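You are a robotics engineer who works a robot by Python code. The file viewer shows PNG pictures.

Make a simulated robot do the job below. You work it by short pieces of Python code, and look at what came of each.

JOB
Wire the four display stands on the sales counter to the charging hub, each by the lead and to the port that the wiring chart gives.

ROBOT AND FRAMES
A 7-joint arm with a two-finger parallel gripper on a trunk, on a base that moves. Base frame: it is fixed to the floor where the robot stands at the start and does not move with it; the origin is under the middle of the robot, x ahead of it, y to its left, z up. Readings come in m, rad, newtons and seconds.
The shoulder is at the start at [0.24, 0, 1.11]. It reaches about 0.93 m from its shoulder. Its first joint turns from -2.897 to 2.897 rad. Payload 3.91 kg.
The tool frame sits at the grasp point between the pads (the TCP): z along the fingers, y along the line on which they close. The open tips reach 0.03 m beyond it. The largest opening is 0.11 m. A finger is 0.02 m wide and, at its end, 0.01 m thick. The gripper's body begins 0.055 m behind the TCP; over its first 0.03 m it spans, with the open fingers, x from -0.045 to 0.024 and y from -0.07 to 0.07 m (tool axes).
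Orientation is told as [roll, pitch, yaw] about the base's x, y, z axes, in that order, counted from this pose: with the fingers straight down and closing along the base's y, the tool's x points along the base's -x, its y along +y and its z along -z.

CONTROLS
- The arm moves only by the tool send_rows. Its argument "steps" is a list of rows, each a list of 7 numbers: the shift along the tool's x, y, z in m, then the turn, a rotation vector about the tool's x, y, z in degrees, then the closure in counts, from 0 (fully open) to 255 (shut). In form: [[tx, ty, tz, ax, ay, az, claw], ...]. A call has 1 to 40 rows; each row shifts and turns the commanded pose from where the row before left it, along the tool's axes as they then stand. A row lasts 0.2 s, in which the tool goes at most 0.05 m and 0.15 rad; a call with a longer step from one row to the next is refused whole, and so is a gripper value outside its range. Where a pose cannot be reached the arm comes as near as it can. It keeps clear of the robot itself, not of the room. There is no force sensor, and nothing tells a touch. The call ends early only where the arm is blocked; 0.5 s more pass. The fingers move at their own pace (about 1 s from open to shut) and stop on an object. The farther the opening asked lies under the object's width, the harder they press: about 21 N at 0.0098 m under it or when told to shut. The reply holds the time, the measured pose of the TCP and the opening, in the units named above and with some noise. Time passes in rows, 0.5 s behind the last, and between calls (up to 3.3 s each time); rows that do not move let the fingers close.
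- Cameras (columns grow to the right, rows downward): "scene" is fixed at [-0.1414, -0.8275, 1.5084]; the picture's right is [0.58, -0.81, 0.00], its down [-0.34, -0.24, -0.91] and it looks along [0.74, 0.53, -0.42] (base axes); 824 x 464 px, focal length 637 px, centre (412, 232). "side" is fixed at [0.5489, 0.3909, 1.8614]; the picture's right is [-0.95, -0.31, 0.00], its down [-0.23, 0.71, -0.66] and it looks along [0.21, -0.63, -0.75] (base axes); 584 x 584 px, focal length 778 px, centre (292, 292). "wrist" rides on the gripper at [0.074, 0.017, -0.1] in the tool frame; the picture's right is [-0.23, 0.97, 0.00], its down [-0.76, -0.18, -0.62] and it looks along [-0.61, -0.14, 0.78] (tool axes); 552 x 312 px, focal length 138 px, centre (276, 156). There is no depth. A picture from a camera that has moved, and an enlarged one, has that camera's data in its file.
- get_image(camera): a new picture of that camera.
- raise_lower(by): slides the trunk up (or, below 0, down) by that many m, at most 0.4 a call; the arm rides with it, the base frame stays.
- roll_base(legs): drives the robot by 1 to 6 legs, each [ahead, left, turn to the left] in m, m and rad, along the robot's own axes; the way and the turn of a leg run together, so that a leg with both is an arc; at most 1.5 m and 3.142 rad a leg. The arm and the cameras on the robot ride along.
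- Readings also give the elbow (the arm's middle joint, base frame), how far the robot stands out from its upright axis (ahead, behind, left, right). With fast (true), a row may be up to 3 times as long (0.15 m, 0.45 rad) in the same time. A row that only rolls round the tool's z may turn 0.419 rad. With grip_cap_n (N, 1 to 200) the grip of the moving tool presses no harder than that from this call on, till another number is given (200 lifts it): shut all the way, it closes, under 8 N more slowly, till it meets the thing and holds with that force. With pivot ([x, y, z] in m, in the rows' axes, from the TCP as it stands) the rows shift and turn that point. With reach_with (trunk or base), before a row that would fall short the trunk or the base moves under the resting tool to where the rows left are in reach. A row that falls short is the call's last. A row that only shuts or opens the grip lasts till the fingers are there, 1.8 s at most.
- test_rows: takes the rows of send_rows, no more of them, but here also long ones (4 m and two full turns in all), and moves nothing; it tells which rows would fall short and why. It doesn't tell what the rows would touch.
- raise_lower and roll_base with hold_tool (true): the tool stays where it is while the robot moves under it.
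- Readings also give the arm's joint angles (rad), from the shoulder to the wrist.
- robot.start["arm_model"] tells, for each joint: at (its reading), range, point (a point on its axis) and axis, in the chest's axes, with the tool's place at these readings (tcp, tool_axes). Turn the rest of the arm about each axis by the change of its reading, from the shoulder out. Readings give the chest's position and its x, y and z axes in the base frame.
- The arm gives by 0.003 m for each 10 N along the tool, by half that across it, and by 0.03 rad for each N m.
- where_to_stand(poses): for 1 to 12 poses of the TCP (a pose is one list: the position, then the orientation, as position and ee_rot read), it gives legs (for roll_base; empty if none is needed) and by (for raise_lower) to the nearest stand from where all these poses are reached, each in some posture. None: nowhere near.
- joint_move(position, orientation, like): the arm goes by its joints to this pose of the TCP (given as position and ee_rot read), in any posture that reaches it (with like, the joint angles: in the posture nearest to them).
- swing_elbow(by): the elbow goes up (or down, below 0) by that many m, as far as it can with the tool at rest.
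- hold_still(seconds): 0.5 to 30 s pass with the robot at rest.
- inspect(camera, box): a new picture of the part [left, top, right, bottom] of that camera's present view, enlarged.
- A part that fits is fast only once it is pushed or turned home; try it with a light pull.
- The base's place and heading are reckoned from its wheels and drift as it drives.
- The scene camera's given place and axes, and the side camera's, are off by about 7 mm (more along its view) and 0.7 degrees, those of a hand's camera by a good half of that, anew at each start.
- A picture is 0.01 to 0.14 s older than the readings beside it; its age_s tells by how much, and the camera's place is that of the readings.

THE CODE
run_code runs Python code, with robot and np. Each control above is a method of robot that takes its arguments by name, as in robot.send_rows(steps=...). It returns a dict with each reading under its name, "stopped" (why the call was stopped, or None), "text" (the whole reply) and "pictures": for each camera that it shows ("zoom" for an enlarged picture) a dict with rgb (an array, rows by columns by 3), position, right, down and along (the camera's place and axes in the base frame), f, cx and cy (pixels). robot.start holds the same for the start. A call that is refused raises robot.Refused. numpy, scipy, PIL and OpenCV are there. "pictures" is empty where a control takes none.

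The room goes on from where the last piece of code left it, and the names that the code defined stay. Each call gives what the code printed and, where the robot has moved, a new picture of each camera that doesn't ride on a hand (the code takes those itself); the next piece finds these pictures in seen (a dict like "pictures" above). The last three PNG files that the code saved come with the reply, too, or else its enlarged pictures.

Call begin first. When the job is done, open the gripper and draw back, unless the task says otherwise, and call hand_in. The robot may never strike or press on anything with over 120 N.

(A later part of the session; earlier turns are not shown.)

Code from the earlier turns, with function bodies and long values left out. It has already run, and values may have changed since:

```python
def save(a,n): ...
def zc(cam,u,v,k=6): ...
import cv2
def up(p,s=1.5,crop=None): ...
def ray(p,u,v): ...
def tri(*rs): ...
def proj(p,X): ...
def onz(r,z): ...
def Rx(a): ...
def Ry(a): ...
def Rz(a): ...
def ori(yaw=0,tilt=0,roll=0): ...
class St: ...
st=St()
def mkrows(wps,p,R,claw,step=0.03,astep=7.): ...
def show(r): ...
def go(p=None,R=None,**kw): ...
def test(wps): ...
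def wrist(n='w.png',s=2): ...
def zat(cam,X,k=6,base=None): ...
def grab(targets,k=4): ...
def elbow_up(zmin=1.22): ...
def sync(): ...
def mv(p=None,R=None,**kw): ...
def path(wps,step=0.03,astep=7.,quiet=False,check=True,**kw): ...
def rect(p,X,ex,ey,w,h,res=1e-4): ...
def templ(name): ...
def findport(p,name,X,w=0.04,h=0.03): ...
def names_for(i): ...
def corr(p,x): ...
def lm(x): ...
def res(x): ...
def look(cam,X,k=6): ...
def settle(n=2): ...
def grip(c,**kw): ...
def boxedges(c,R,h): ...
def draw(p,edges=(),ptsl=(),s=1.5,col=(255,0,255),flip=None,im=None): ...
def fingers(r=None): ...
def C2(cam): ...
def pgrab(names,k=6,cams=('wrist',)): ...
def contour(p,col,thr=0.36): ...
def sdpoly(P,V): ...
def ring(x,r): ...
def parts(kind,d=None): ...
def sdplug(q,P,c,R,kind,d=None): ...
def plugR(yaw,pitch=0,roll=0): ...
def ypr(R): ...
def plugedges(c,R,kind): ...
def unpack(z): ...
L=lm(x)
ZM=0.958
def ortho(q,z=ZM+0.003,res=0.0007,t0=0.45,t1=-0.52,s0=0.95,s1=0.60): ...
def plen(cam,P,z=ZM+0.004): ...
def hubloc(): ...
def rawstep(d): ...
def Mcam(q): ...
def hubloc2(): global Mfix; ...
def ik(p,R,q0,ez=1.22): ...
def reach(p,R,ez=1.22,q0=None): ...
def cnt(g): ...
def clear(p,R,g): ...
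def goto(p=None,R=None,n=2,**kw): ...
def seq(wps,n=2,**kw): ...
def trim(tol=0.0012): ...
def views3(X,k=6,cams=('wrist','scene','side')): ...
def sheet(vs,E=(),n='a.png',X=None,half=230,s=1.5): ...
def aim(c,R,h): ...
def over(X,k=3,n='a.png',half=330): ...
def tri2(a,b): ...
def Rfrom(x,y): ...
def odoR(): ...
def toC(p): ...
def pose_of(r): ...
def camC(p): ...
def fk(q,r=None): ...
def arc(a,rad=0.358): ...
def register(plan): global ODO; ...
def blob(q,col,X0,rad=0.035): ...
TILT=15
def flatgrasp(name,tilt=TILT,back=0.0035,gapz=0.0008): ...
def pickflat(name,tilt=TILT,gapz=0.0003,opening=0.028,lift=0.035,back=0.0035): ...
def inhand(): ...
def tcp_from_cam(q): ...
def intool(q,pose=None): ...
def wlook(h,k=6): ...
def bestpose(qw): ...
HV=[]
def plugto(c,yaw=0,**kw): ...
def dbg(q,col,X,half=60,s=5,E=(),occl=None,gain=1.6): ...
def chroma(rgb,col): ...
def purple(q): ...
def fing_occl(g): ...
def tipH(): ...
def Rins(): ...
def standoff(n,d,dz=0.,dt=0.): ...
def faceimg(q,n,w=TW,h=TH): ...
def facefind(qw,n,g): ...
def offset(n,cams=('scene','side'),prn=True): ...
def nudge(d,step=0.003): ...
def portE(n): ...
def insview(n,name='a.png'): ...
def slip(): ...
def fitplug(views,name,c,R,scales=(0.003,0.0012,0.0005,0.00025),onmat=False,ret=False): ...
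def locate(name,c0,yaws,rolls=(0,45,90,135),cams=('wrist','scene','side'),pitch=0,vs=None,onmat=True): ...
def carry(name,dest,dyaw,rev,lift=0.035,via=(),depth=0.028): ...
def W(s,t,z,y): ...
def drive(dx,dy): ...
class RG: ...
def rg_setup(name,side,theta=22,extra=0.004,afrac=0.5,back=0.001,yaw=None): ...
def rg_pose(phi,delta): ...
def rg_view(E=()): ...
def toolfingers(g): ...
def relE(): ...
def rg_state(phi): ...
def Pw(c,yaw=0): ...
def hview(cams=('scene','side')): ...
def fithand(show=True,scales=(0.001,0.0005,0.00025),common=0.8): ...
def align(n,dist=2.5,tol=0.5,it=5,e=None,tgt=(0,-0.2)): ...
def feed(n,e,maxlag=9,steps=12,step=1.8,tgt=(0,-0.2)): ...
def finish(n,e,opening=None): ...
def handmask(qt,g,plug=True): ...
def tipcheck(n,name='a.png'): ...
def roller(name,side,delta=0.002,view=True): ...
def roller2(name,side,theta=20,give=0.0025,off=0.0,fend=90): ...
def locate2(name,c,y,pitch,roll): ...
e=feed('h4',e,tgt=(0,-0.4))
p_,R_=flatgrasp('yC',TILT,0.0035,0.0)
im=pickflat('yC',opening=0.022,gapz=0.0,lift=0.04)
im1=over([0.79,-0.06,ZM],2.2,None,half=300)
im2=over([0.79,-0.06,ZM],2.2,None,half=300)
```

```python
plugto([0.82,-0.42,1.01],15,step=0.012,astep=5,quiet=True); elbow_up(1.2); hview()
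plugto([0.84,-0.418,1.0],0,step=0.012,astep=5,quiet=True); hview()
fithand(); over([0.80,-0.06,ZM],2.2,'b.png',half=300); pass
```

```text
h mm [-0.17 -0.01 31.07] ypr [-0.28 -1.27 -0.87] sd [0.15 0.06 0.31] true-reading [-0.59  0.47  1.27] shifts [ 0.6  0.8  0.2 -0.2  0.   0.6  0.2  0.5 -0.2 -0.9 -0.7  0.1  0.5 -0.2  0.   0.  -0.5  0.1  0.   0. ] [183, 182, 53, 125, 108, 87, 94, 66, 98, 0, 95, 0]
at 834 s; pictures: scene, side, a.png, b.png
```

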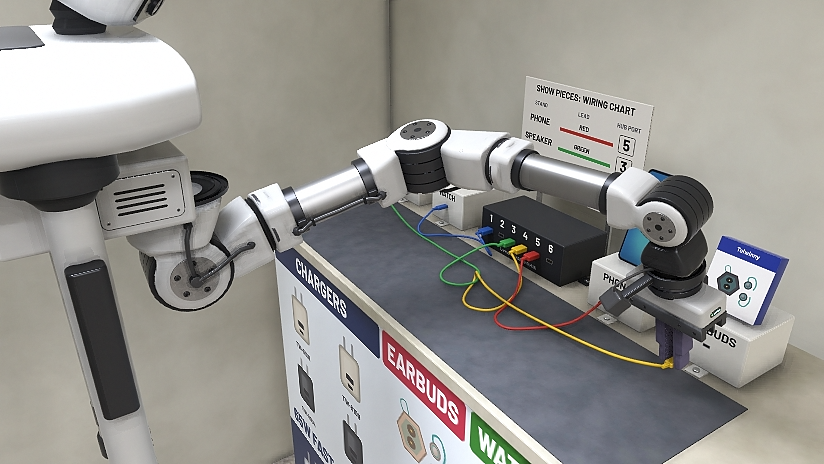

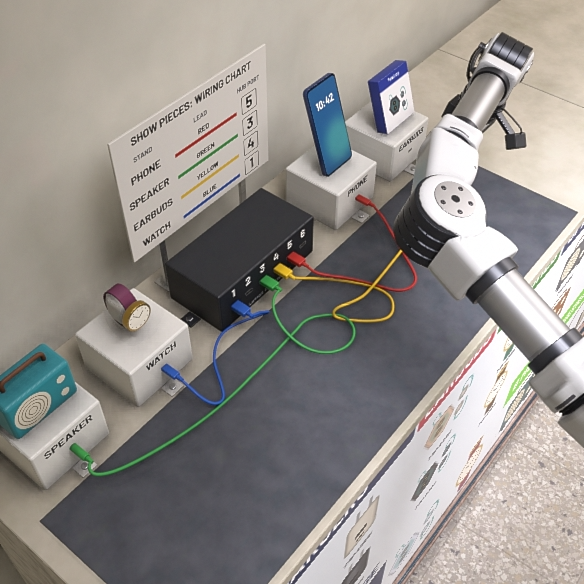

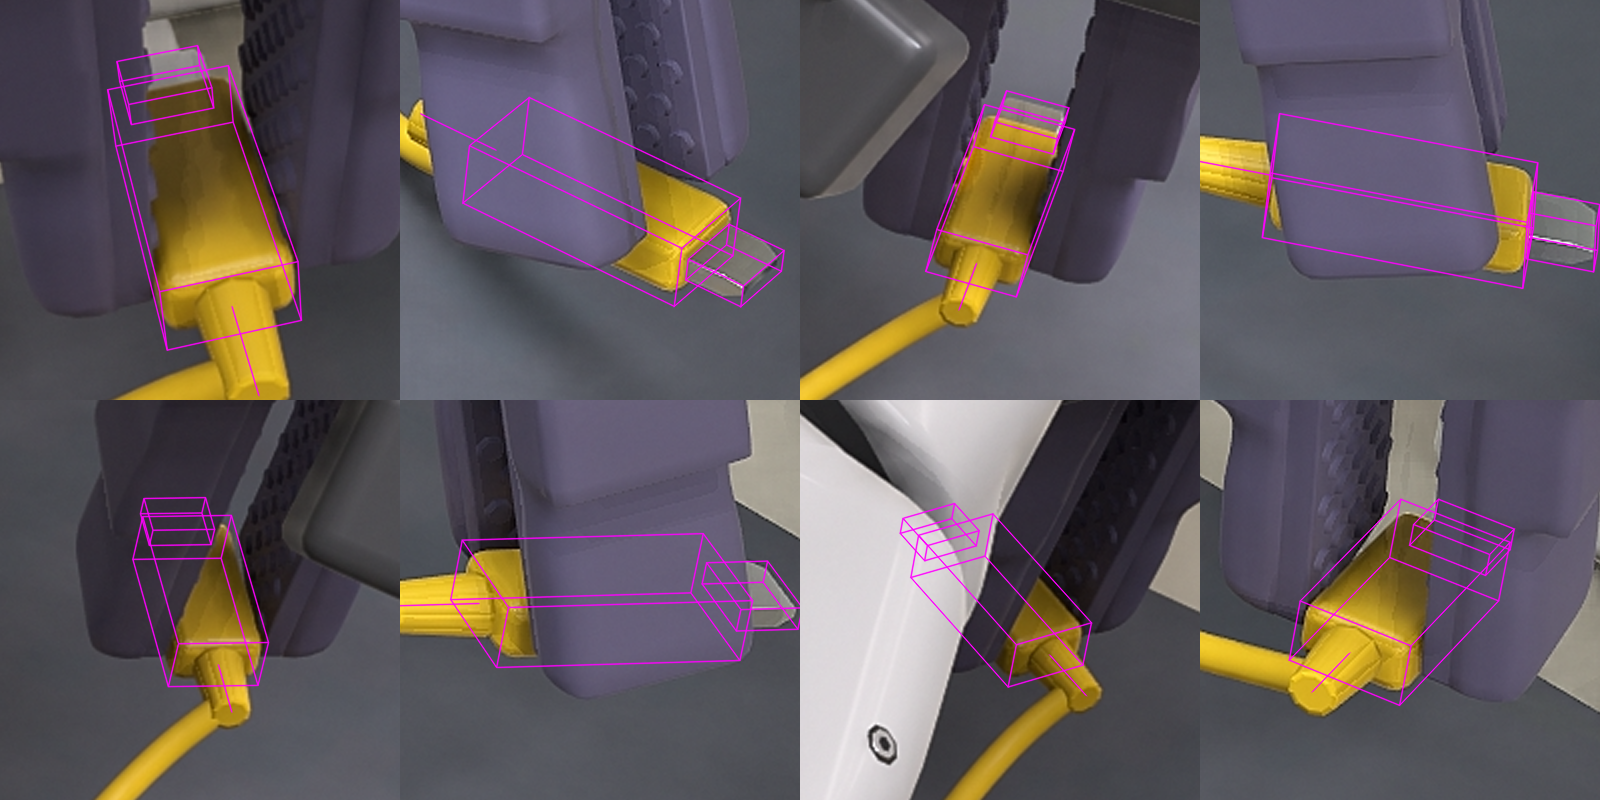

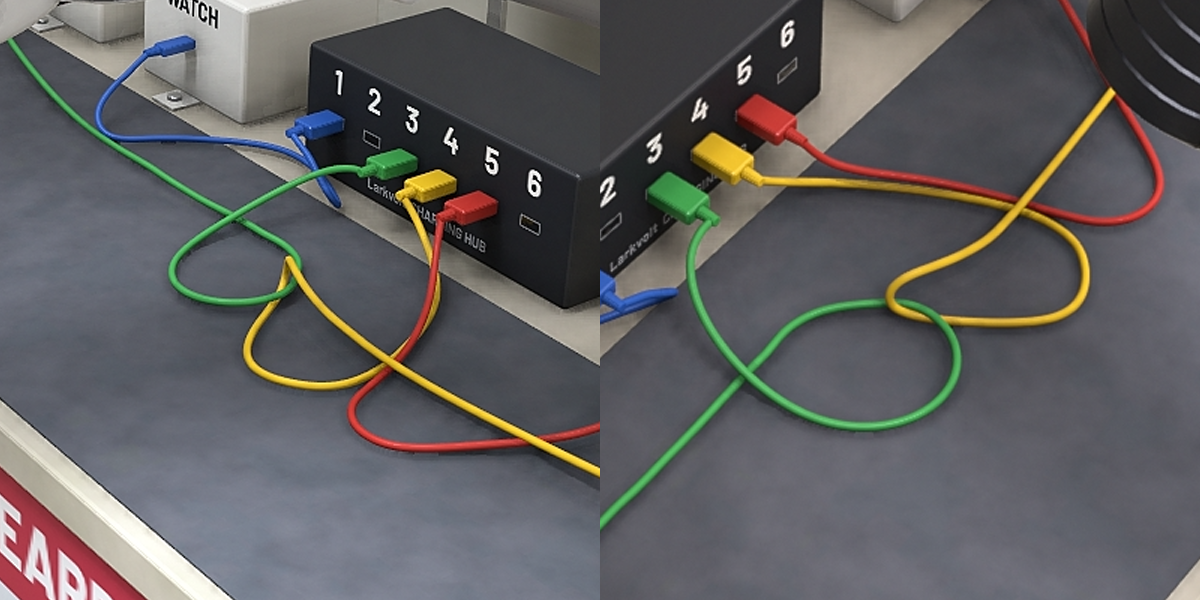

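```python
reach(*standoff('ear',-0.015))
goto(*standoff('ear',0.025),step=0.012); elbow_up(1.19); goto(*standoff('ear',0.012),step=0.008); trim(); e=offset('ear'); e=align('ear',e=e,tgt=(0,-0.4)); insview('ear')
```

```text
q [0.16 1.9  1.81 1.04 1.43 1.43 1.96] err 0.0 elb [ 0.66 -0.1   1.22]
t 834.9 p [ 0.8575 -0.4207  1.0251] err mm [-0.5742 -2.4285 -0.4189] rot err [-0.17  0.23 -0.5 ] gap 0.011 q [0.094, 1.855, 1.67, 1.225, 1.541, 1.499, 1.833] elb [ 0.67 -0.08  1.21]  
t 835.8 p [ 0.8711 -0.4177  1.0267] err mm [-0.0275  0.4235  1.1811] rot err [-0.06  0.12 -0.3 ] gap 0.011 q [0.106, 1.848, 1.674, 1.171, 1.545, 1.499, 1.874] elb [ 0.67 -0.08  1.21]  
t 836.5 p [ 0.8728 -0.4186  1.0236] err mm [ 1.6868 -0.4199 -1.9189] rot err [-0.22  0.11  0.06] gap 0.011 q [0.108, 1.847, 1.677, 1.169, 1.545, 1.499, 1.866] elb [ 0.67 -0.09  1.21]  
tip-socket [-13.1   -0.76  -0.68] ncc 0.96 vs reading [-2.08  0.28  0.76] cam shifts [-0.28 -0.47] [90] plug ypr [ 0.2 -0.1 -1. ]
tip-socket [-3.44 -1.18  0.19] ncc 0.97 vs reading [-0.99 -0.02  0.71] cam shifts [-0.1  -0.33] [92] plug ypr [ 0.2 -0.1 -1. ]
tip-socket [-2.78 -0.3   0.26] ncc 0.96 vs reading [-1.46 -0.31  0.27] cam shifts [-0.12 -0.31] [92] plug ypr [ 0.2 -0.1 -1. ]
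tip-socket [-2.79 -0.16 -0.98] ncc 0.97 vs reading [-1.4  -0.58  0.37] cam shifts [-0.12 -0.31] [92] plug ypr [ 0.2 -0.1 -1. ]
tip-socket [-2.82 -0.23 -0.9 ] ncc 0.97 vs reading [-1.44 -0.6   0.41] cam shifts [-0.13 -0.32] [92] plug ypr [ 0.2 -0.1 -1. ]
tip-socket [-2.82 -0.23 -0.9 ] ncc 0.97 vs reading [-1.44 -0.6   0.41] cam shifts [-0.12 -0.33] [92] plug ypr [ 0.2 -0.1 -1. ]
at 841 s; pictures: scene, side, a.png
```

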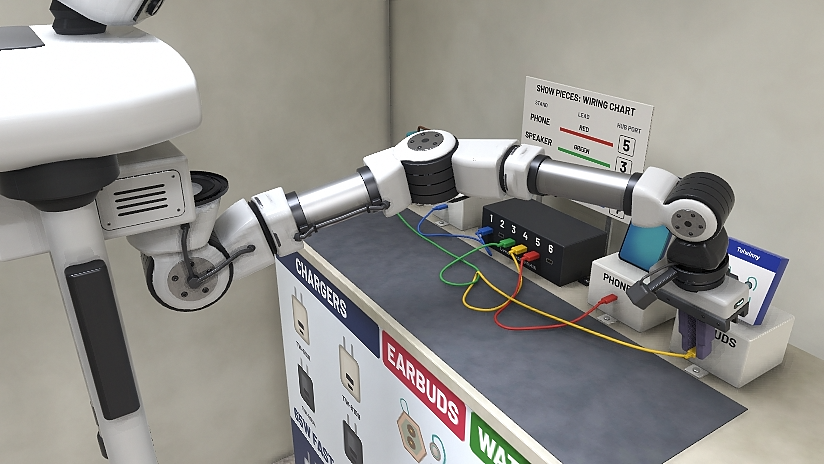

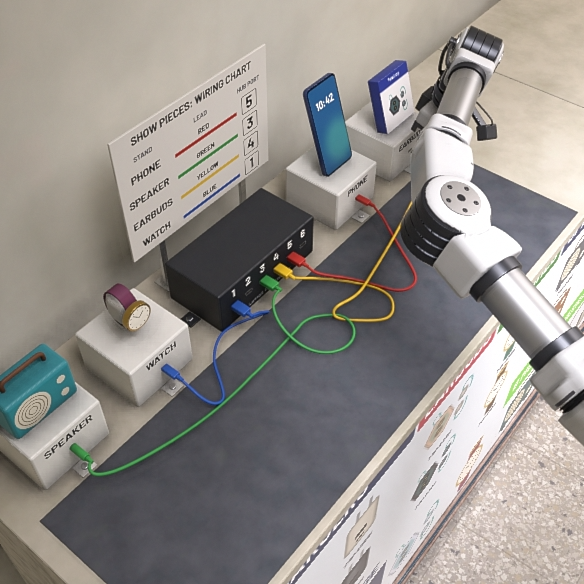

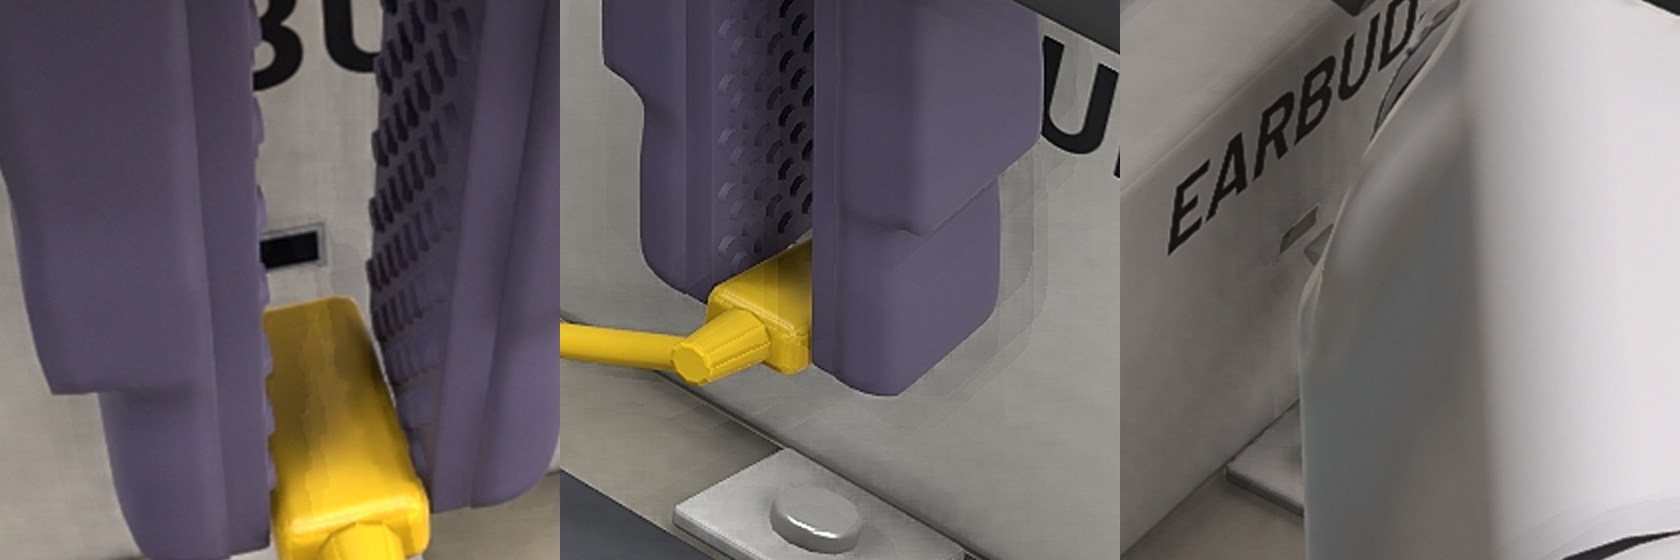

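```python
e=feed('ear',e,step=1.5,tgt=(0,-0.5)); insview('ear')
```

```text
aim -1.3 slip 0.15 tip-socket [-1.55  1.58  0.03] ncc 0.95 vs reading [-1.38  0.28  0.68] cam shifts [-0.12 -0.39] [93] plug ypr [ 0.2 -0.2 -0.9]
aim 0.2 slip 0.13 tip-socket [-0.44  0.63 -0.75] ncc 0.94 vs reading [-0.96  0.31  1.03] cam shifts [-0.11 -0.38] [92] plug ypr [ 0.1 -0.2 -0.9]
aim 1.7 slip 0.13 tip-socket [ 0.83  0.72 -0.76] ncc 0.94 vs reading [-1.45  0.02  0.56] cam shifts [-0.1 -0.4] [88] plug ypr [ 0.1 -0.4 -0.9]
aim 3.2 slip 0.12 tip-socket [ 1.63  0.75 -0.84] ncc 0.95 vs reading [-0.72 -0.37  1.31] cam shifts [-0.06 -0.42] [92] plug ypr [ 0.2 -0.6 -0.8]
aim 4.7 slip 0.14 tip-socket [ 2.28  0.37 -0.72] ncc 0.95 vs reading [-0.55 -1.09  0.57] cam shifts [ 0.06 -0.32] [91] plug ypr [ 0.2 -0.7 -0.7]
aim 6.2 slip 0.16 tip-socket [ 3.46 -0.02 -0.83] ncc 0.95 vs reading [-1.61  0.    0.87] cam shifts [-0.21 -0.37] [92] plug ypr [ 0.3 -0.7 -0.7]
aim 7.7 slip 0.14 tip-socket [ 3.79 -0.29 -0.7 ] ncc 0.95 vs reading [-0.94 -0.03  1.1 ] cam shifts [-0.13 -0.35] [91] plug ypr [ 0.2 -0.7 -0.8]
aim 9.2 slip 0.13 tip-socket [ 3.96 -0.36 -0.62] ncc 0.94 vs reading [-1.06  0.94  0.62] cam shifts [-0.12 -0.31] [92] plug ypr [ 0.2 -0.6 -0.7]
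aim 10.7 slip 0.11 tip-socket [ 6.33 -0.32 -0.6 ] ncc 0.95 vs reading [-1.18  0.24  0.28] cam shifts [-0.09 -0.28] [91] plug ypr [ 0.2 -0.6 -0.7]
home
at 849 s; pictures: scene, side, a.png
```

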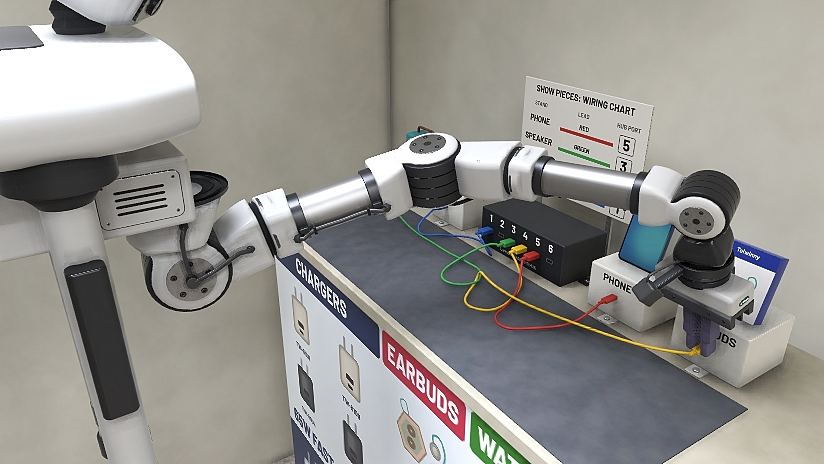

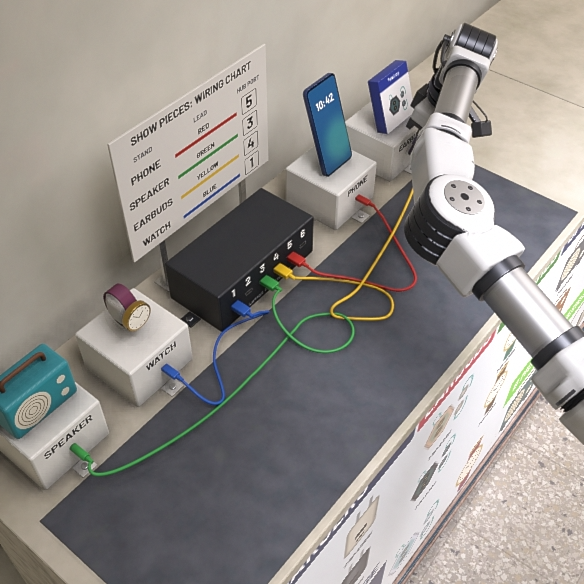

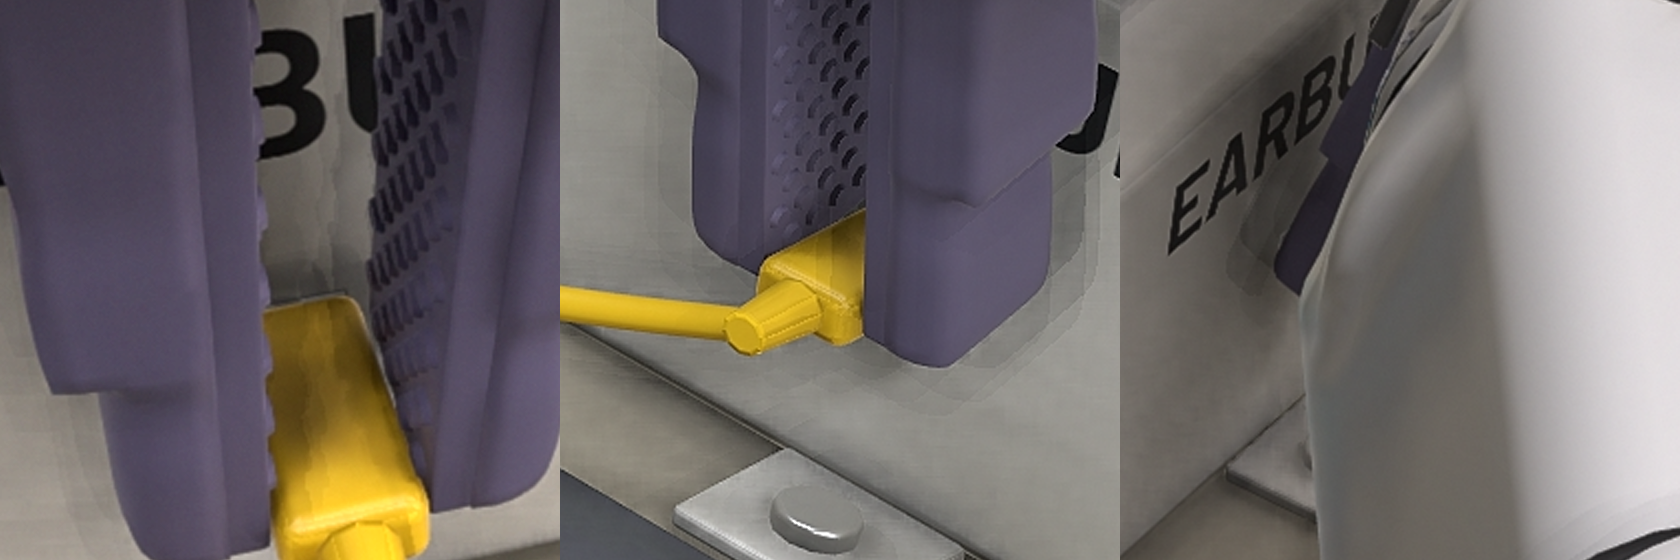

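```python
for k in range(2):
    nudge([1.5,0,0],0.001); st.cum+=1.5; e=offset('ear')
finish('ear',e); goto(st.p+[-0.04,0,0.02],quiet=True); insview('ear'); wrist()
```

```text
tip-socket [ 7.15 -0.29 -0.8 ] ncc 0.95 vs reading [-0.98  0.31  0.74] cam shifts [-0.01 -0.42] [89] plug ypr [ 0.1 -0.6 -0.7]
tip-socket [ 7.45 -0.37 -0.69] ncc 0.95 vs reading [-1.71 -0.78  0.73] cam shifts [-0.22 -0.32] [88] plug ypr [ 0.1 -0.8 -0.7]
aim 12.4 slip 0.16 tip-socket [ 7.31 -0.33 -0.66] ncc 0.95 vs reading [-1.37  0.4   0.25] cam shifts [-0.08 -0.32] [90] plug ypr [ 0.1 -0.5 -0.8]
aim 9.4 slip 0.16 tip-socket [ 7.32 -0.37 -0.57] ncc 0.95 vs reading [-1.56 -0.2   0.06] cam shifts [-0.13 -0.26] [89] plug ypr [ 0.2 -0.4 -0.8]
aim 5.4 slip 0.17 tip-socket [ 7.2  -0.25 -0.62] ncc 0.95 vs reading [-1.3  -0.26  0.29] cam shifts [-0.07 -0.32] [90] plug ypr [ 0.2  0.4 -1. ]
aim 7.4 slip 0.17 tip-socket [ 7.1  -0.22 -0.53] ncc 0.95 vs reading [-1.21 -0.1  -0.02] cam shifts [-0.02 -0.29] [90] plug ypr [ 0.2  0.3 -0.9]
gap 0.0169
t 856.9 p [ 0.8793 -0.418   1.0543] err mm [-1.2332 -0.8102 -0.2568] rot err [-0.11 -0.4   0.03] gap 0.0169 q [0.124, 1.878, 1.66, 1.108, 1.529, 1.529, 1.915] elb [ 0.67 -0.09  1.22]
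at 858 s; pictures: scene, side, a.png, w.png
```

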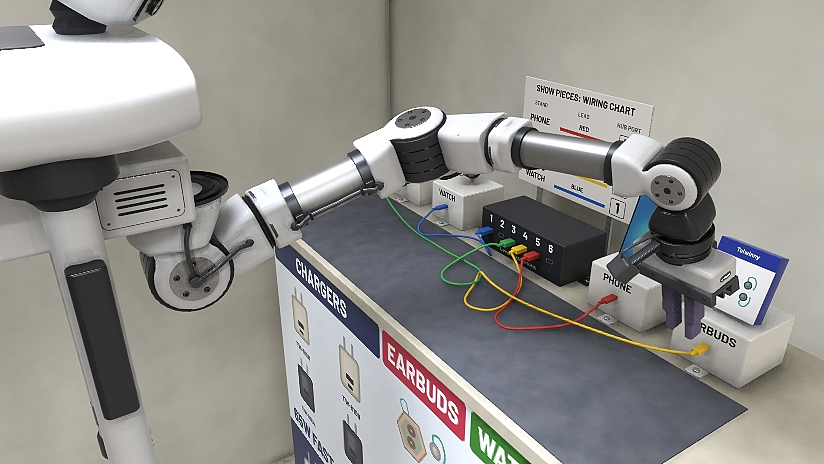

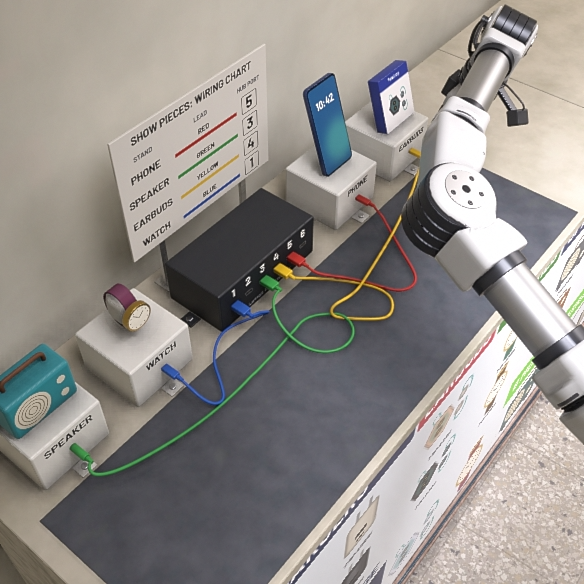

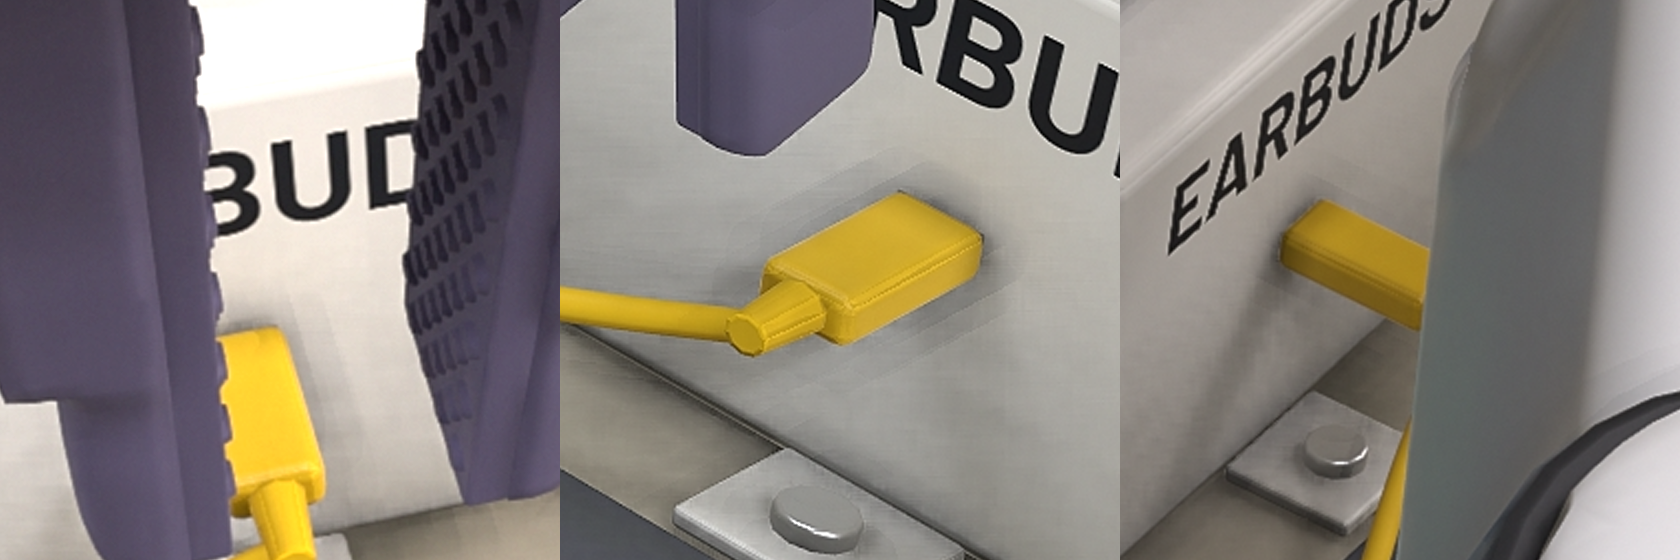

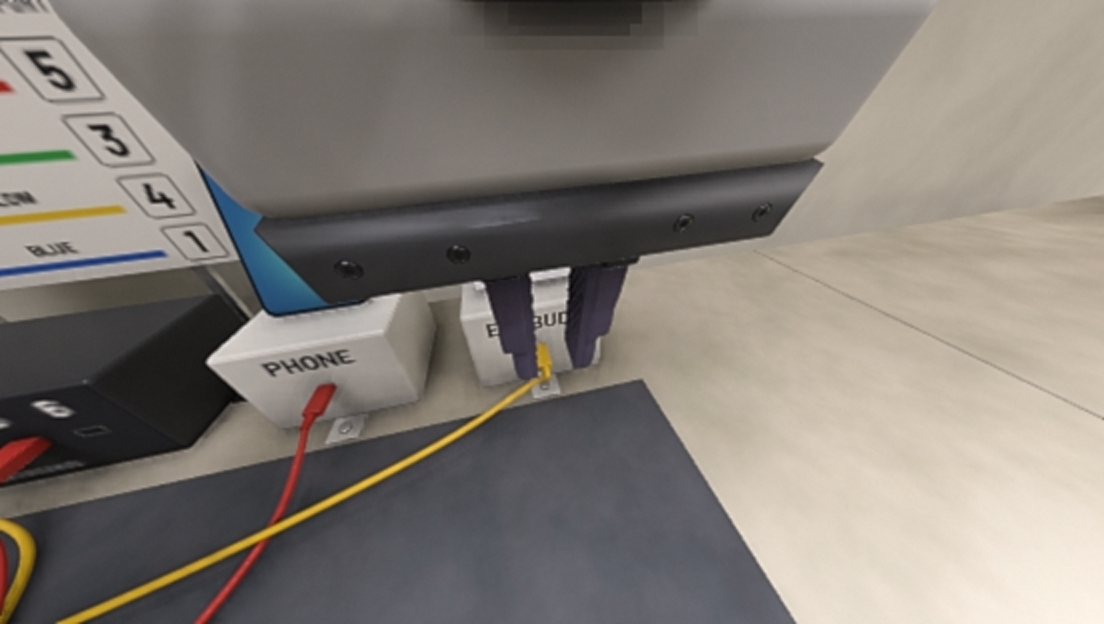

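```python
grip(0)
wp=[(np.array([0.74,-0.42,1.12]),ori(0,10)),(np.array([0.60,-0.40,1.15]),ori(0,5))]
q=None
for p_,R_ in wp: q=reach(p_,R_,ez=1.26,q0=q)
seq(wp,step=0.025,astep=5); elbow_up(1.2)
st.last=robot.hold_still(seconds=10)
rows=[]
for cam in('scene','side'):
    for names in(('spk','wat','pho','ear'),('h1','h3','h4','h5')):
        rows.append(np.hstack([sheet([look(cam,L[n]-[0.012,0,0],6)],(),None,X=L[n]-[0.012,0,0],half=170) for n in names]))
save(np.vstack(rows),'a.png')
a=robot.start['pictures']['scene']['rgb']; b=robot.get_image(camera='scene')['pictures']['scene']['rgb']
save(cv2.resize(np.vstack([a[50:420,360:824],b[50:420,360:824]]),None,fx=2,fy=2,interpolation=cv2.INTER_CUBIC),'b.png')
print(st.last['finger_gap'],pose_of(st.last)[0])
```

```text
gap 0.1095
q [0.06 1.98 1.49 1.43 1.35 1.7  1.64] err 0.0 elb [ 0.66 -0.07  1.26]
q [0.04 1.96 1.26 1.73 1.21 1.82 1.28] err 0.0 elb [ 0.66 -0.06  1.26]
t 862.4 p [ 0.5965 -0.3994  1.1486] err mm [-3.4934  0.6195 -1.4   ] rot err [ 0.   -0.16  0.07] gap 0.1095 q [0.014, 2.028, 1.3, 1.745, 1.154, 1.756, 1.297] elb [ 0.65 -0.05  1.28]  
0.1095 [ 0.5965 -0.3994  1.1487]
at 872 s; pictures: scene, side, a.png, b.png
```

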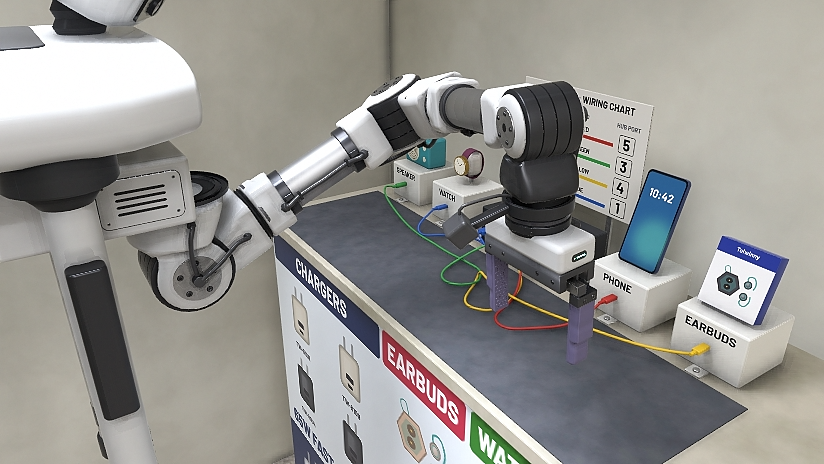

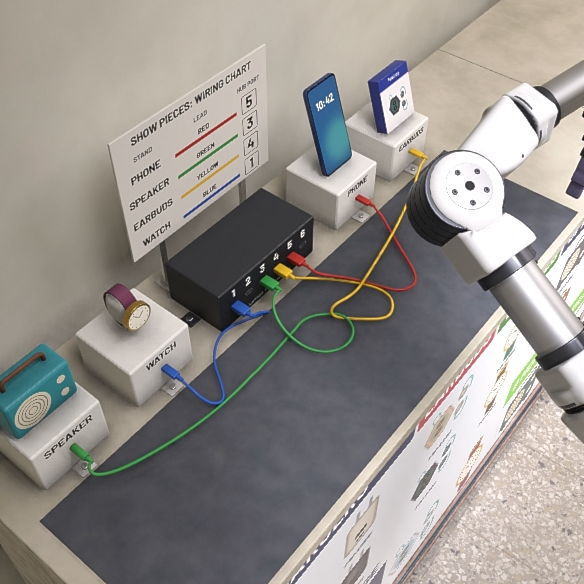

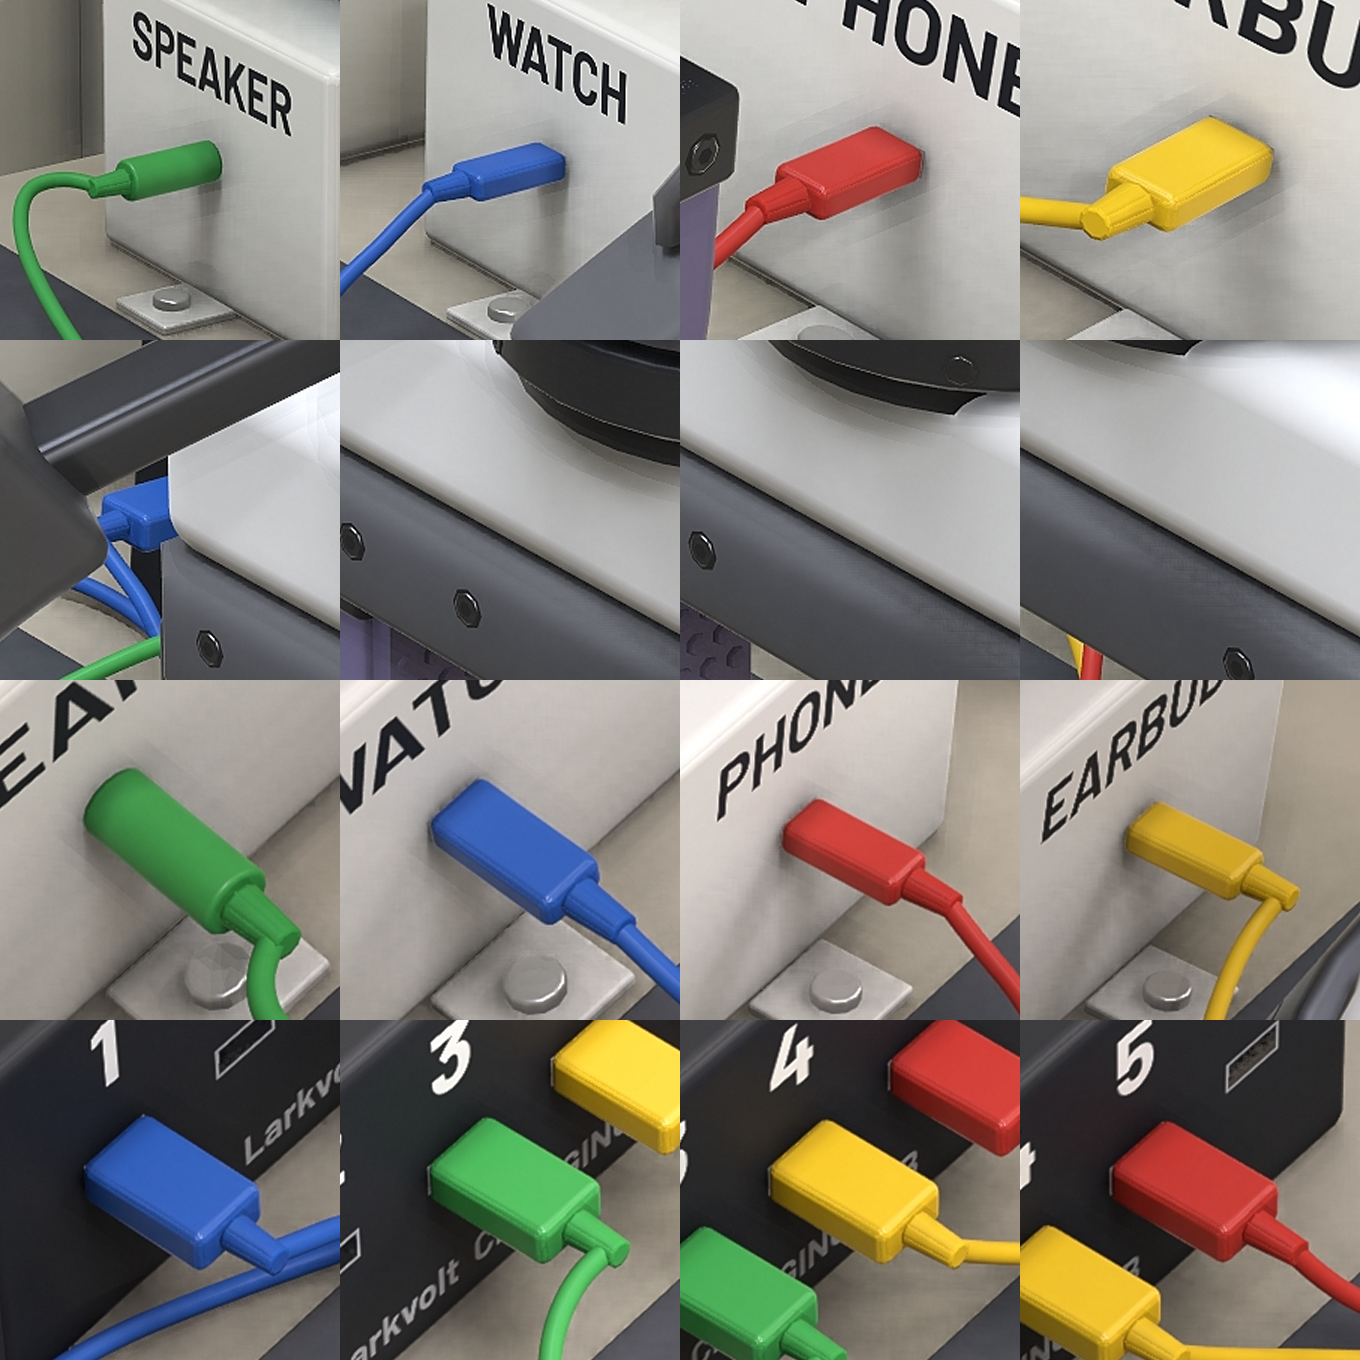

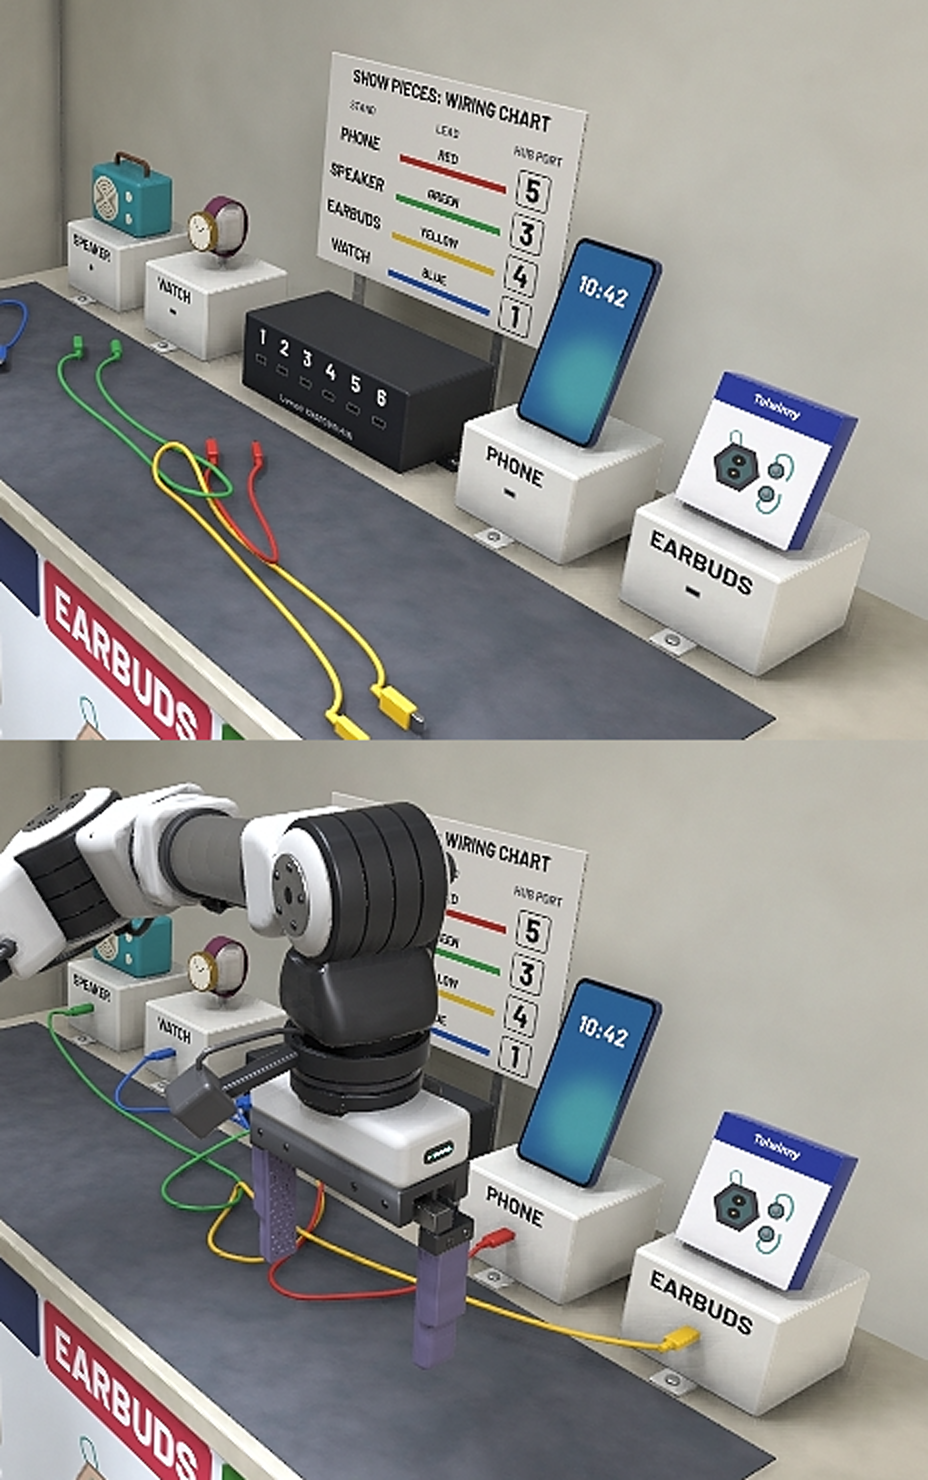

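Request:
hand_in()

```text
Handed in.
```

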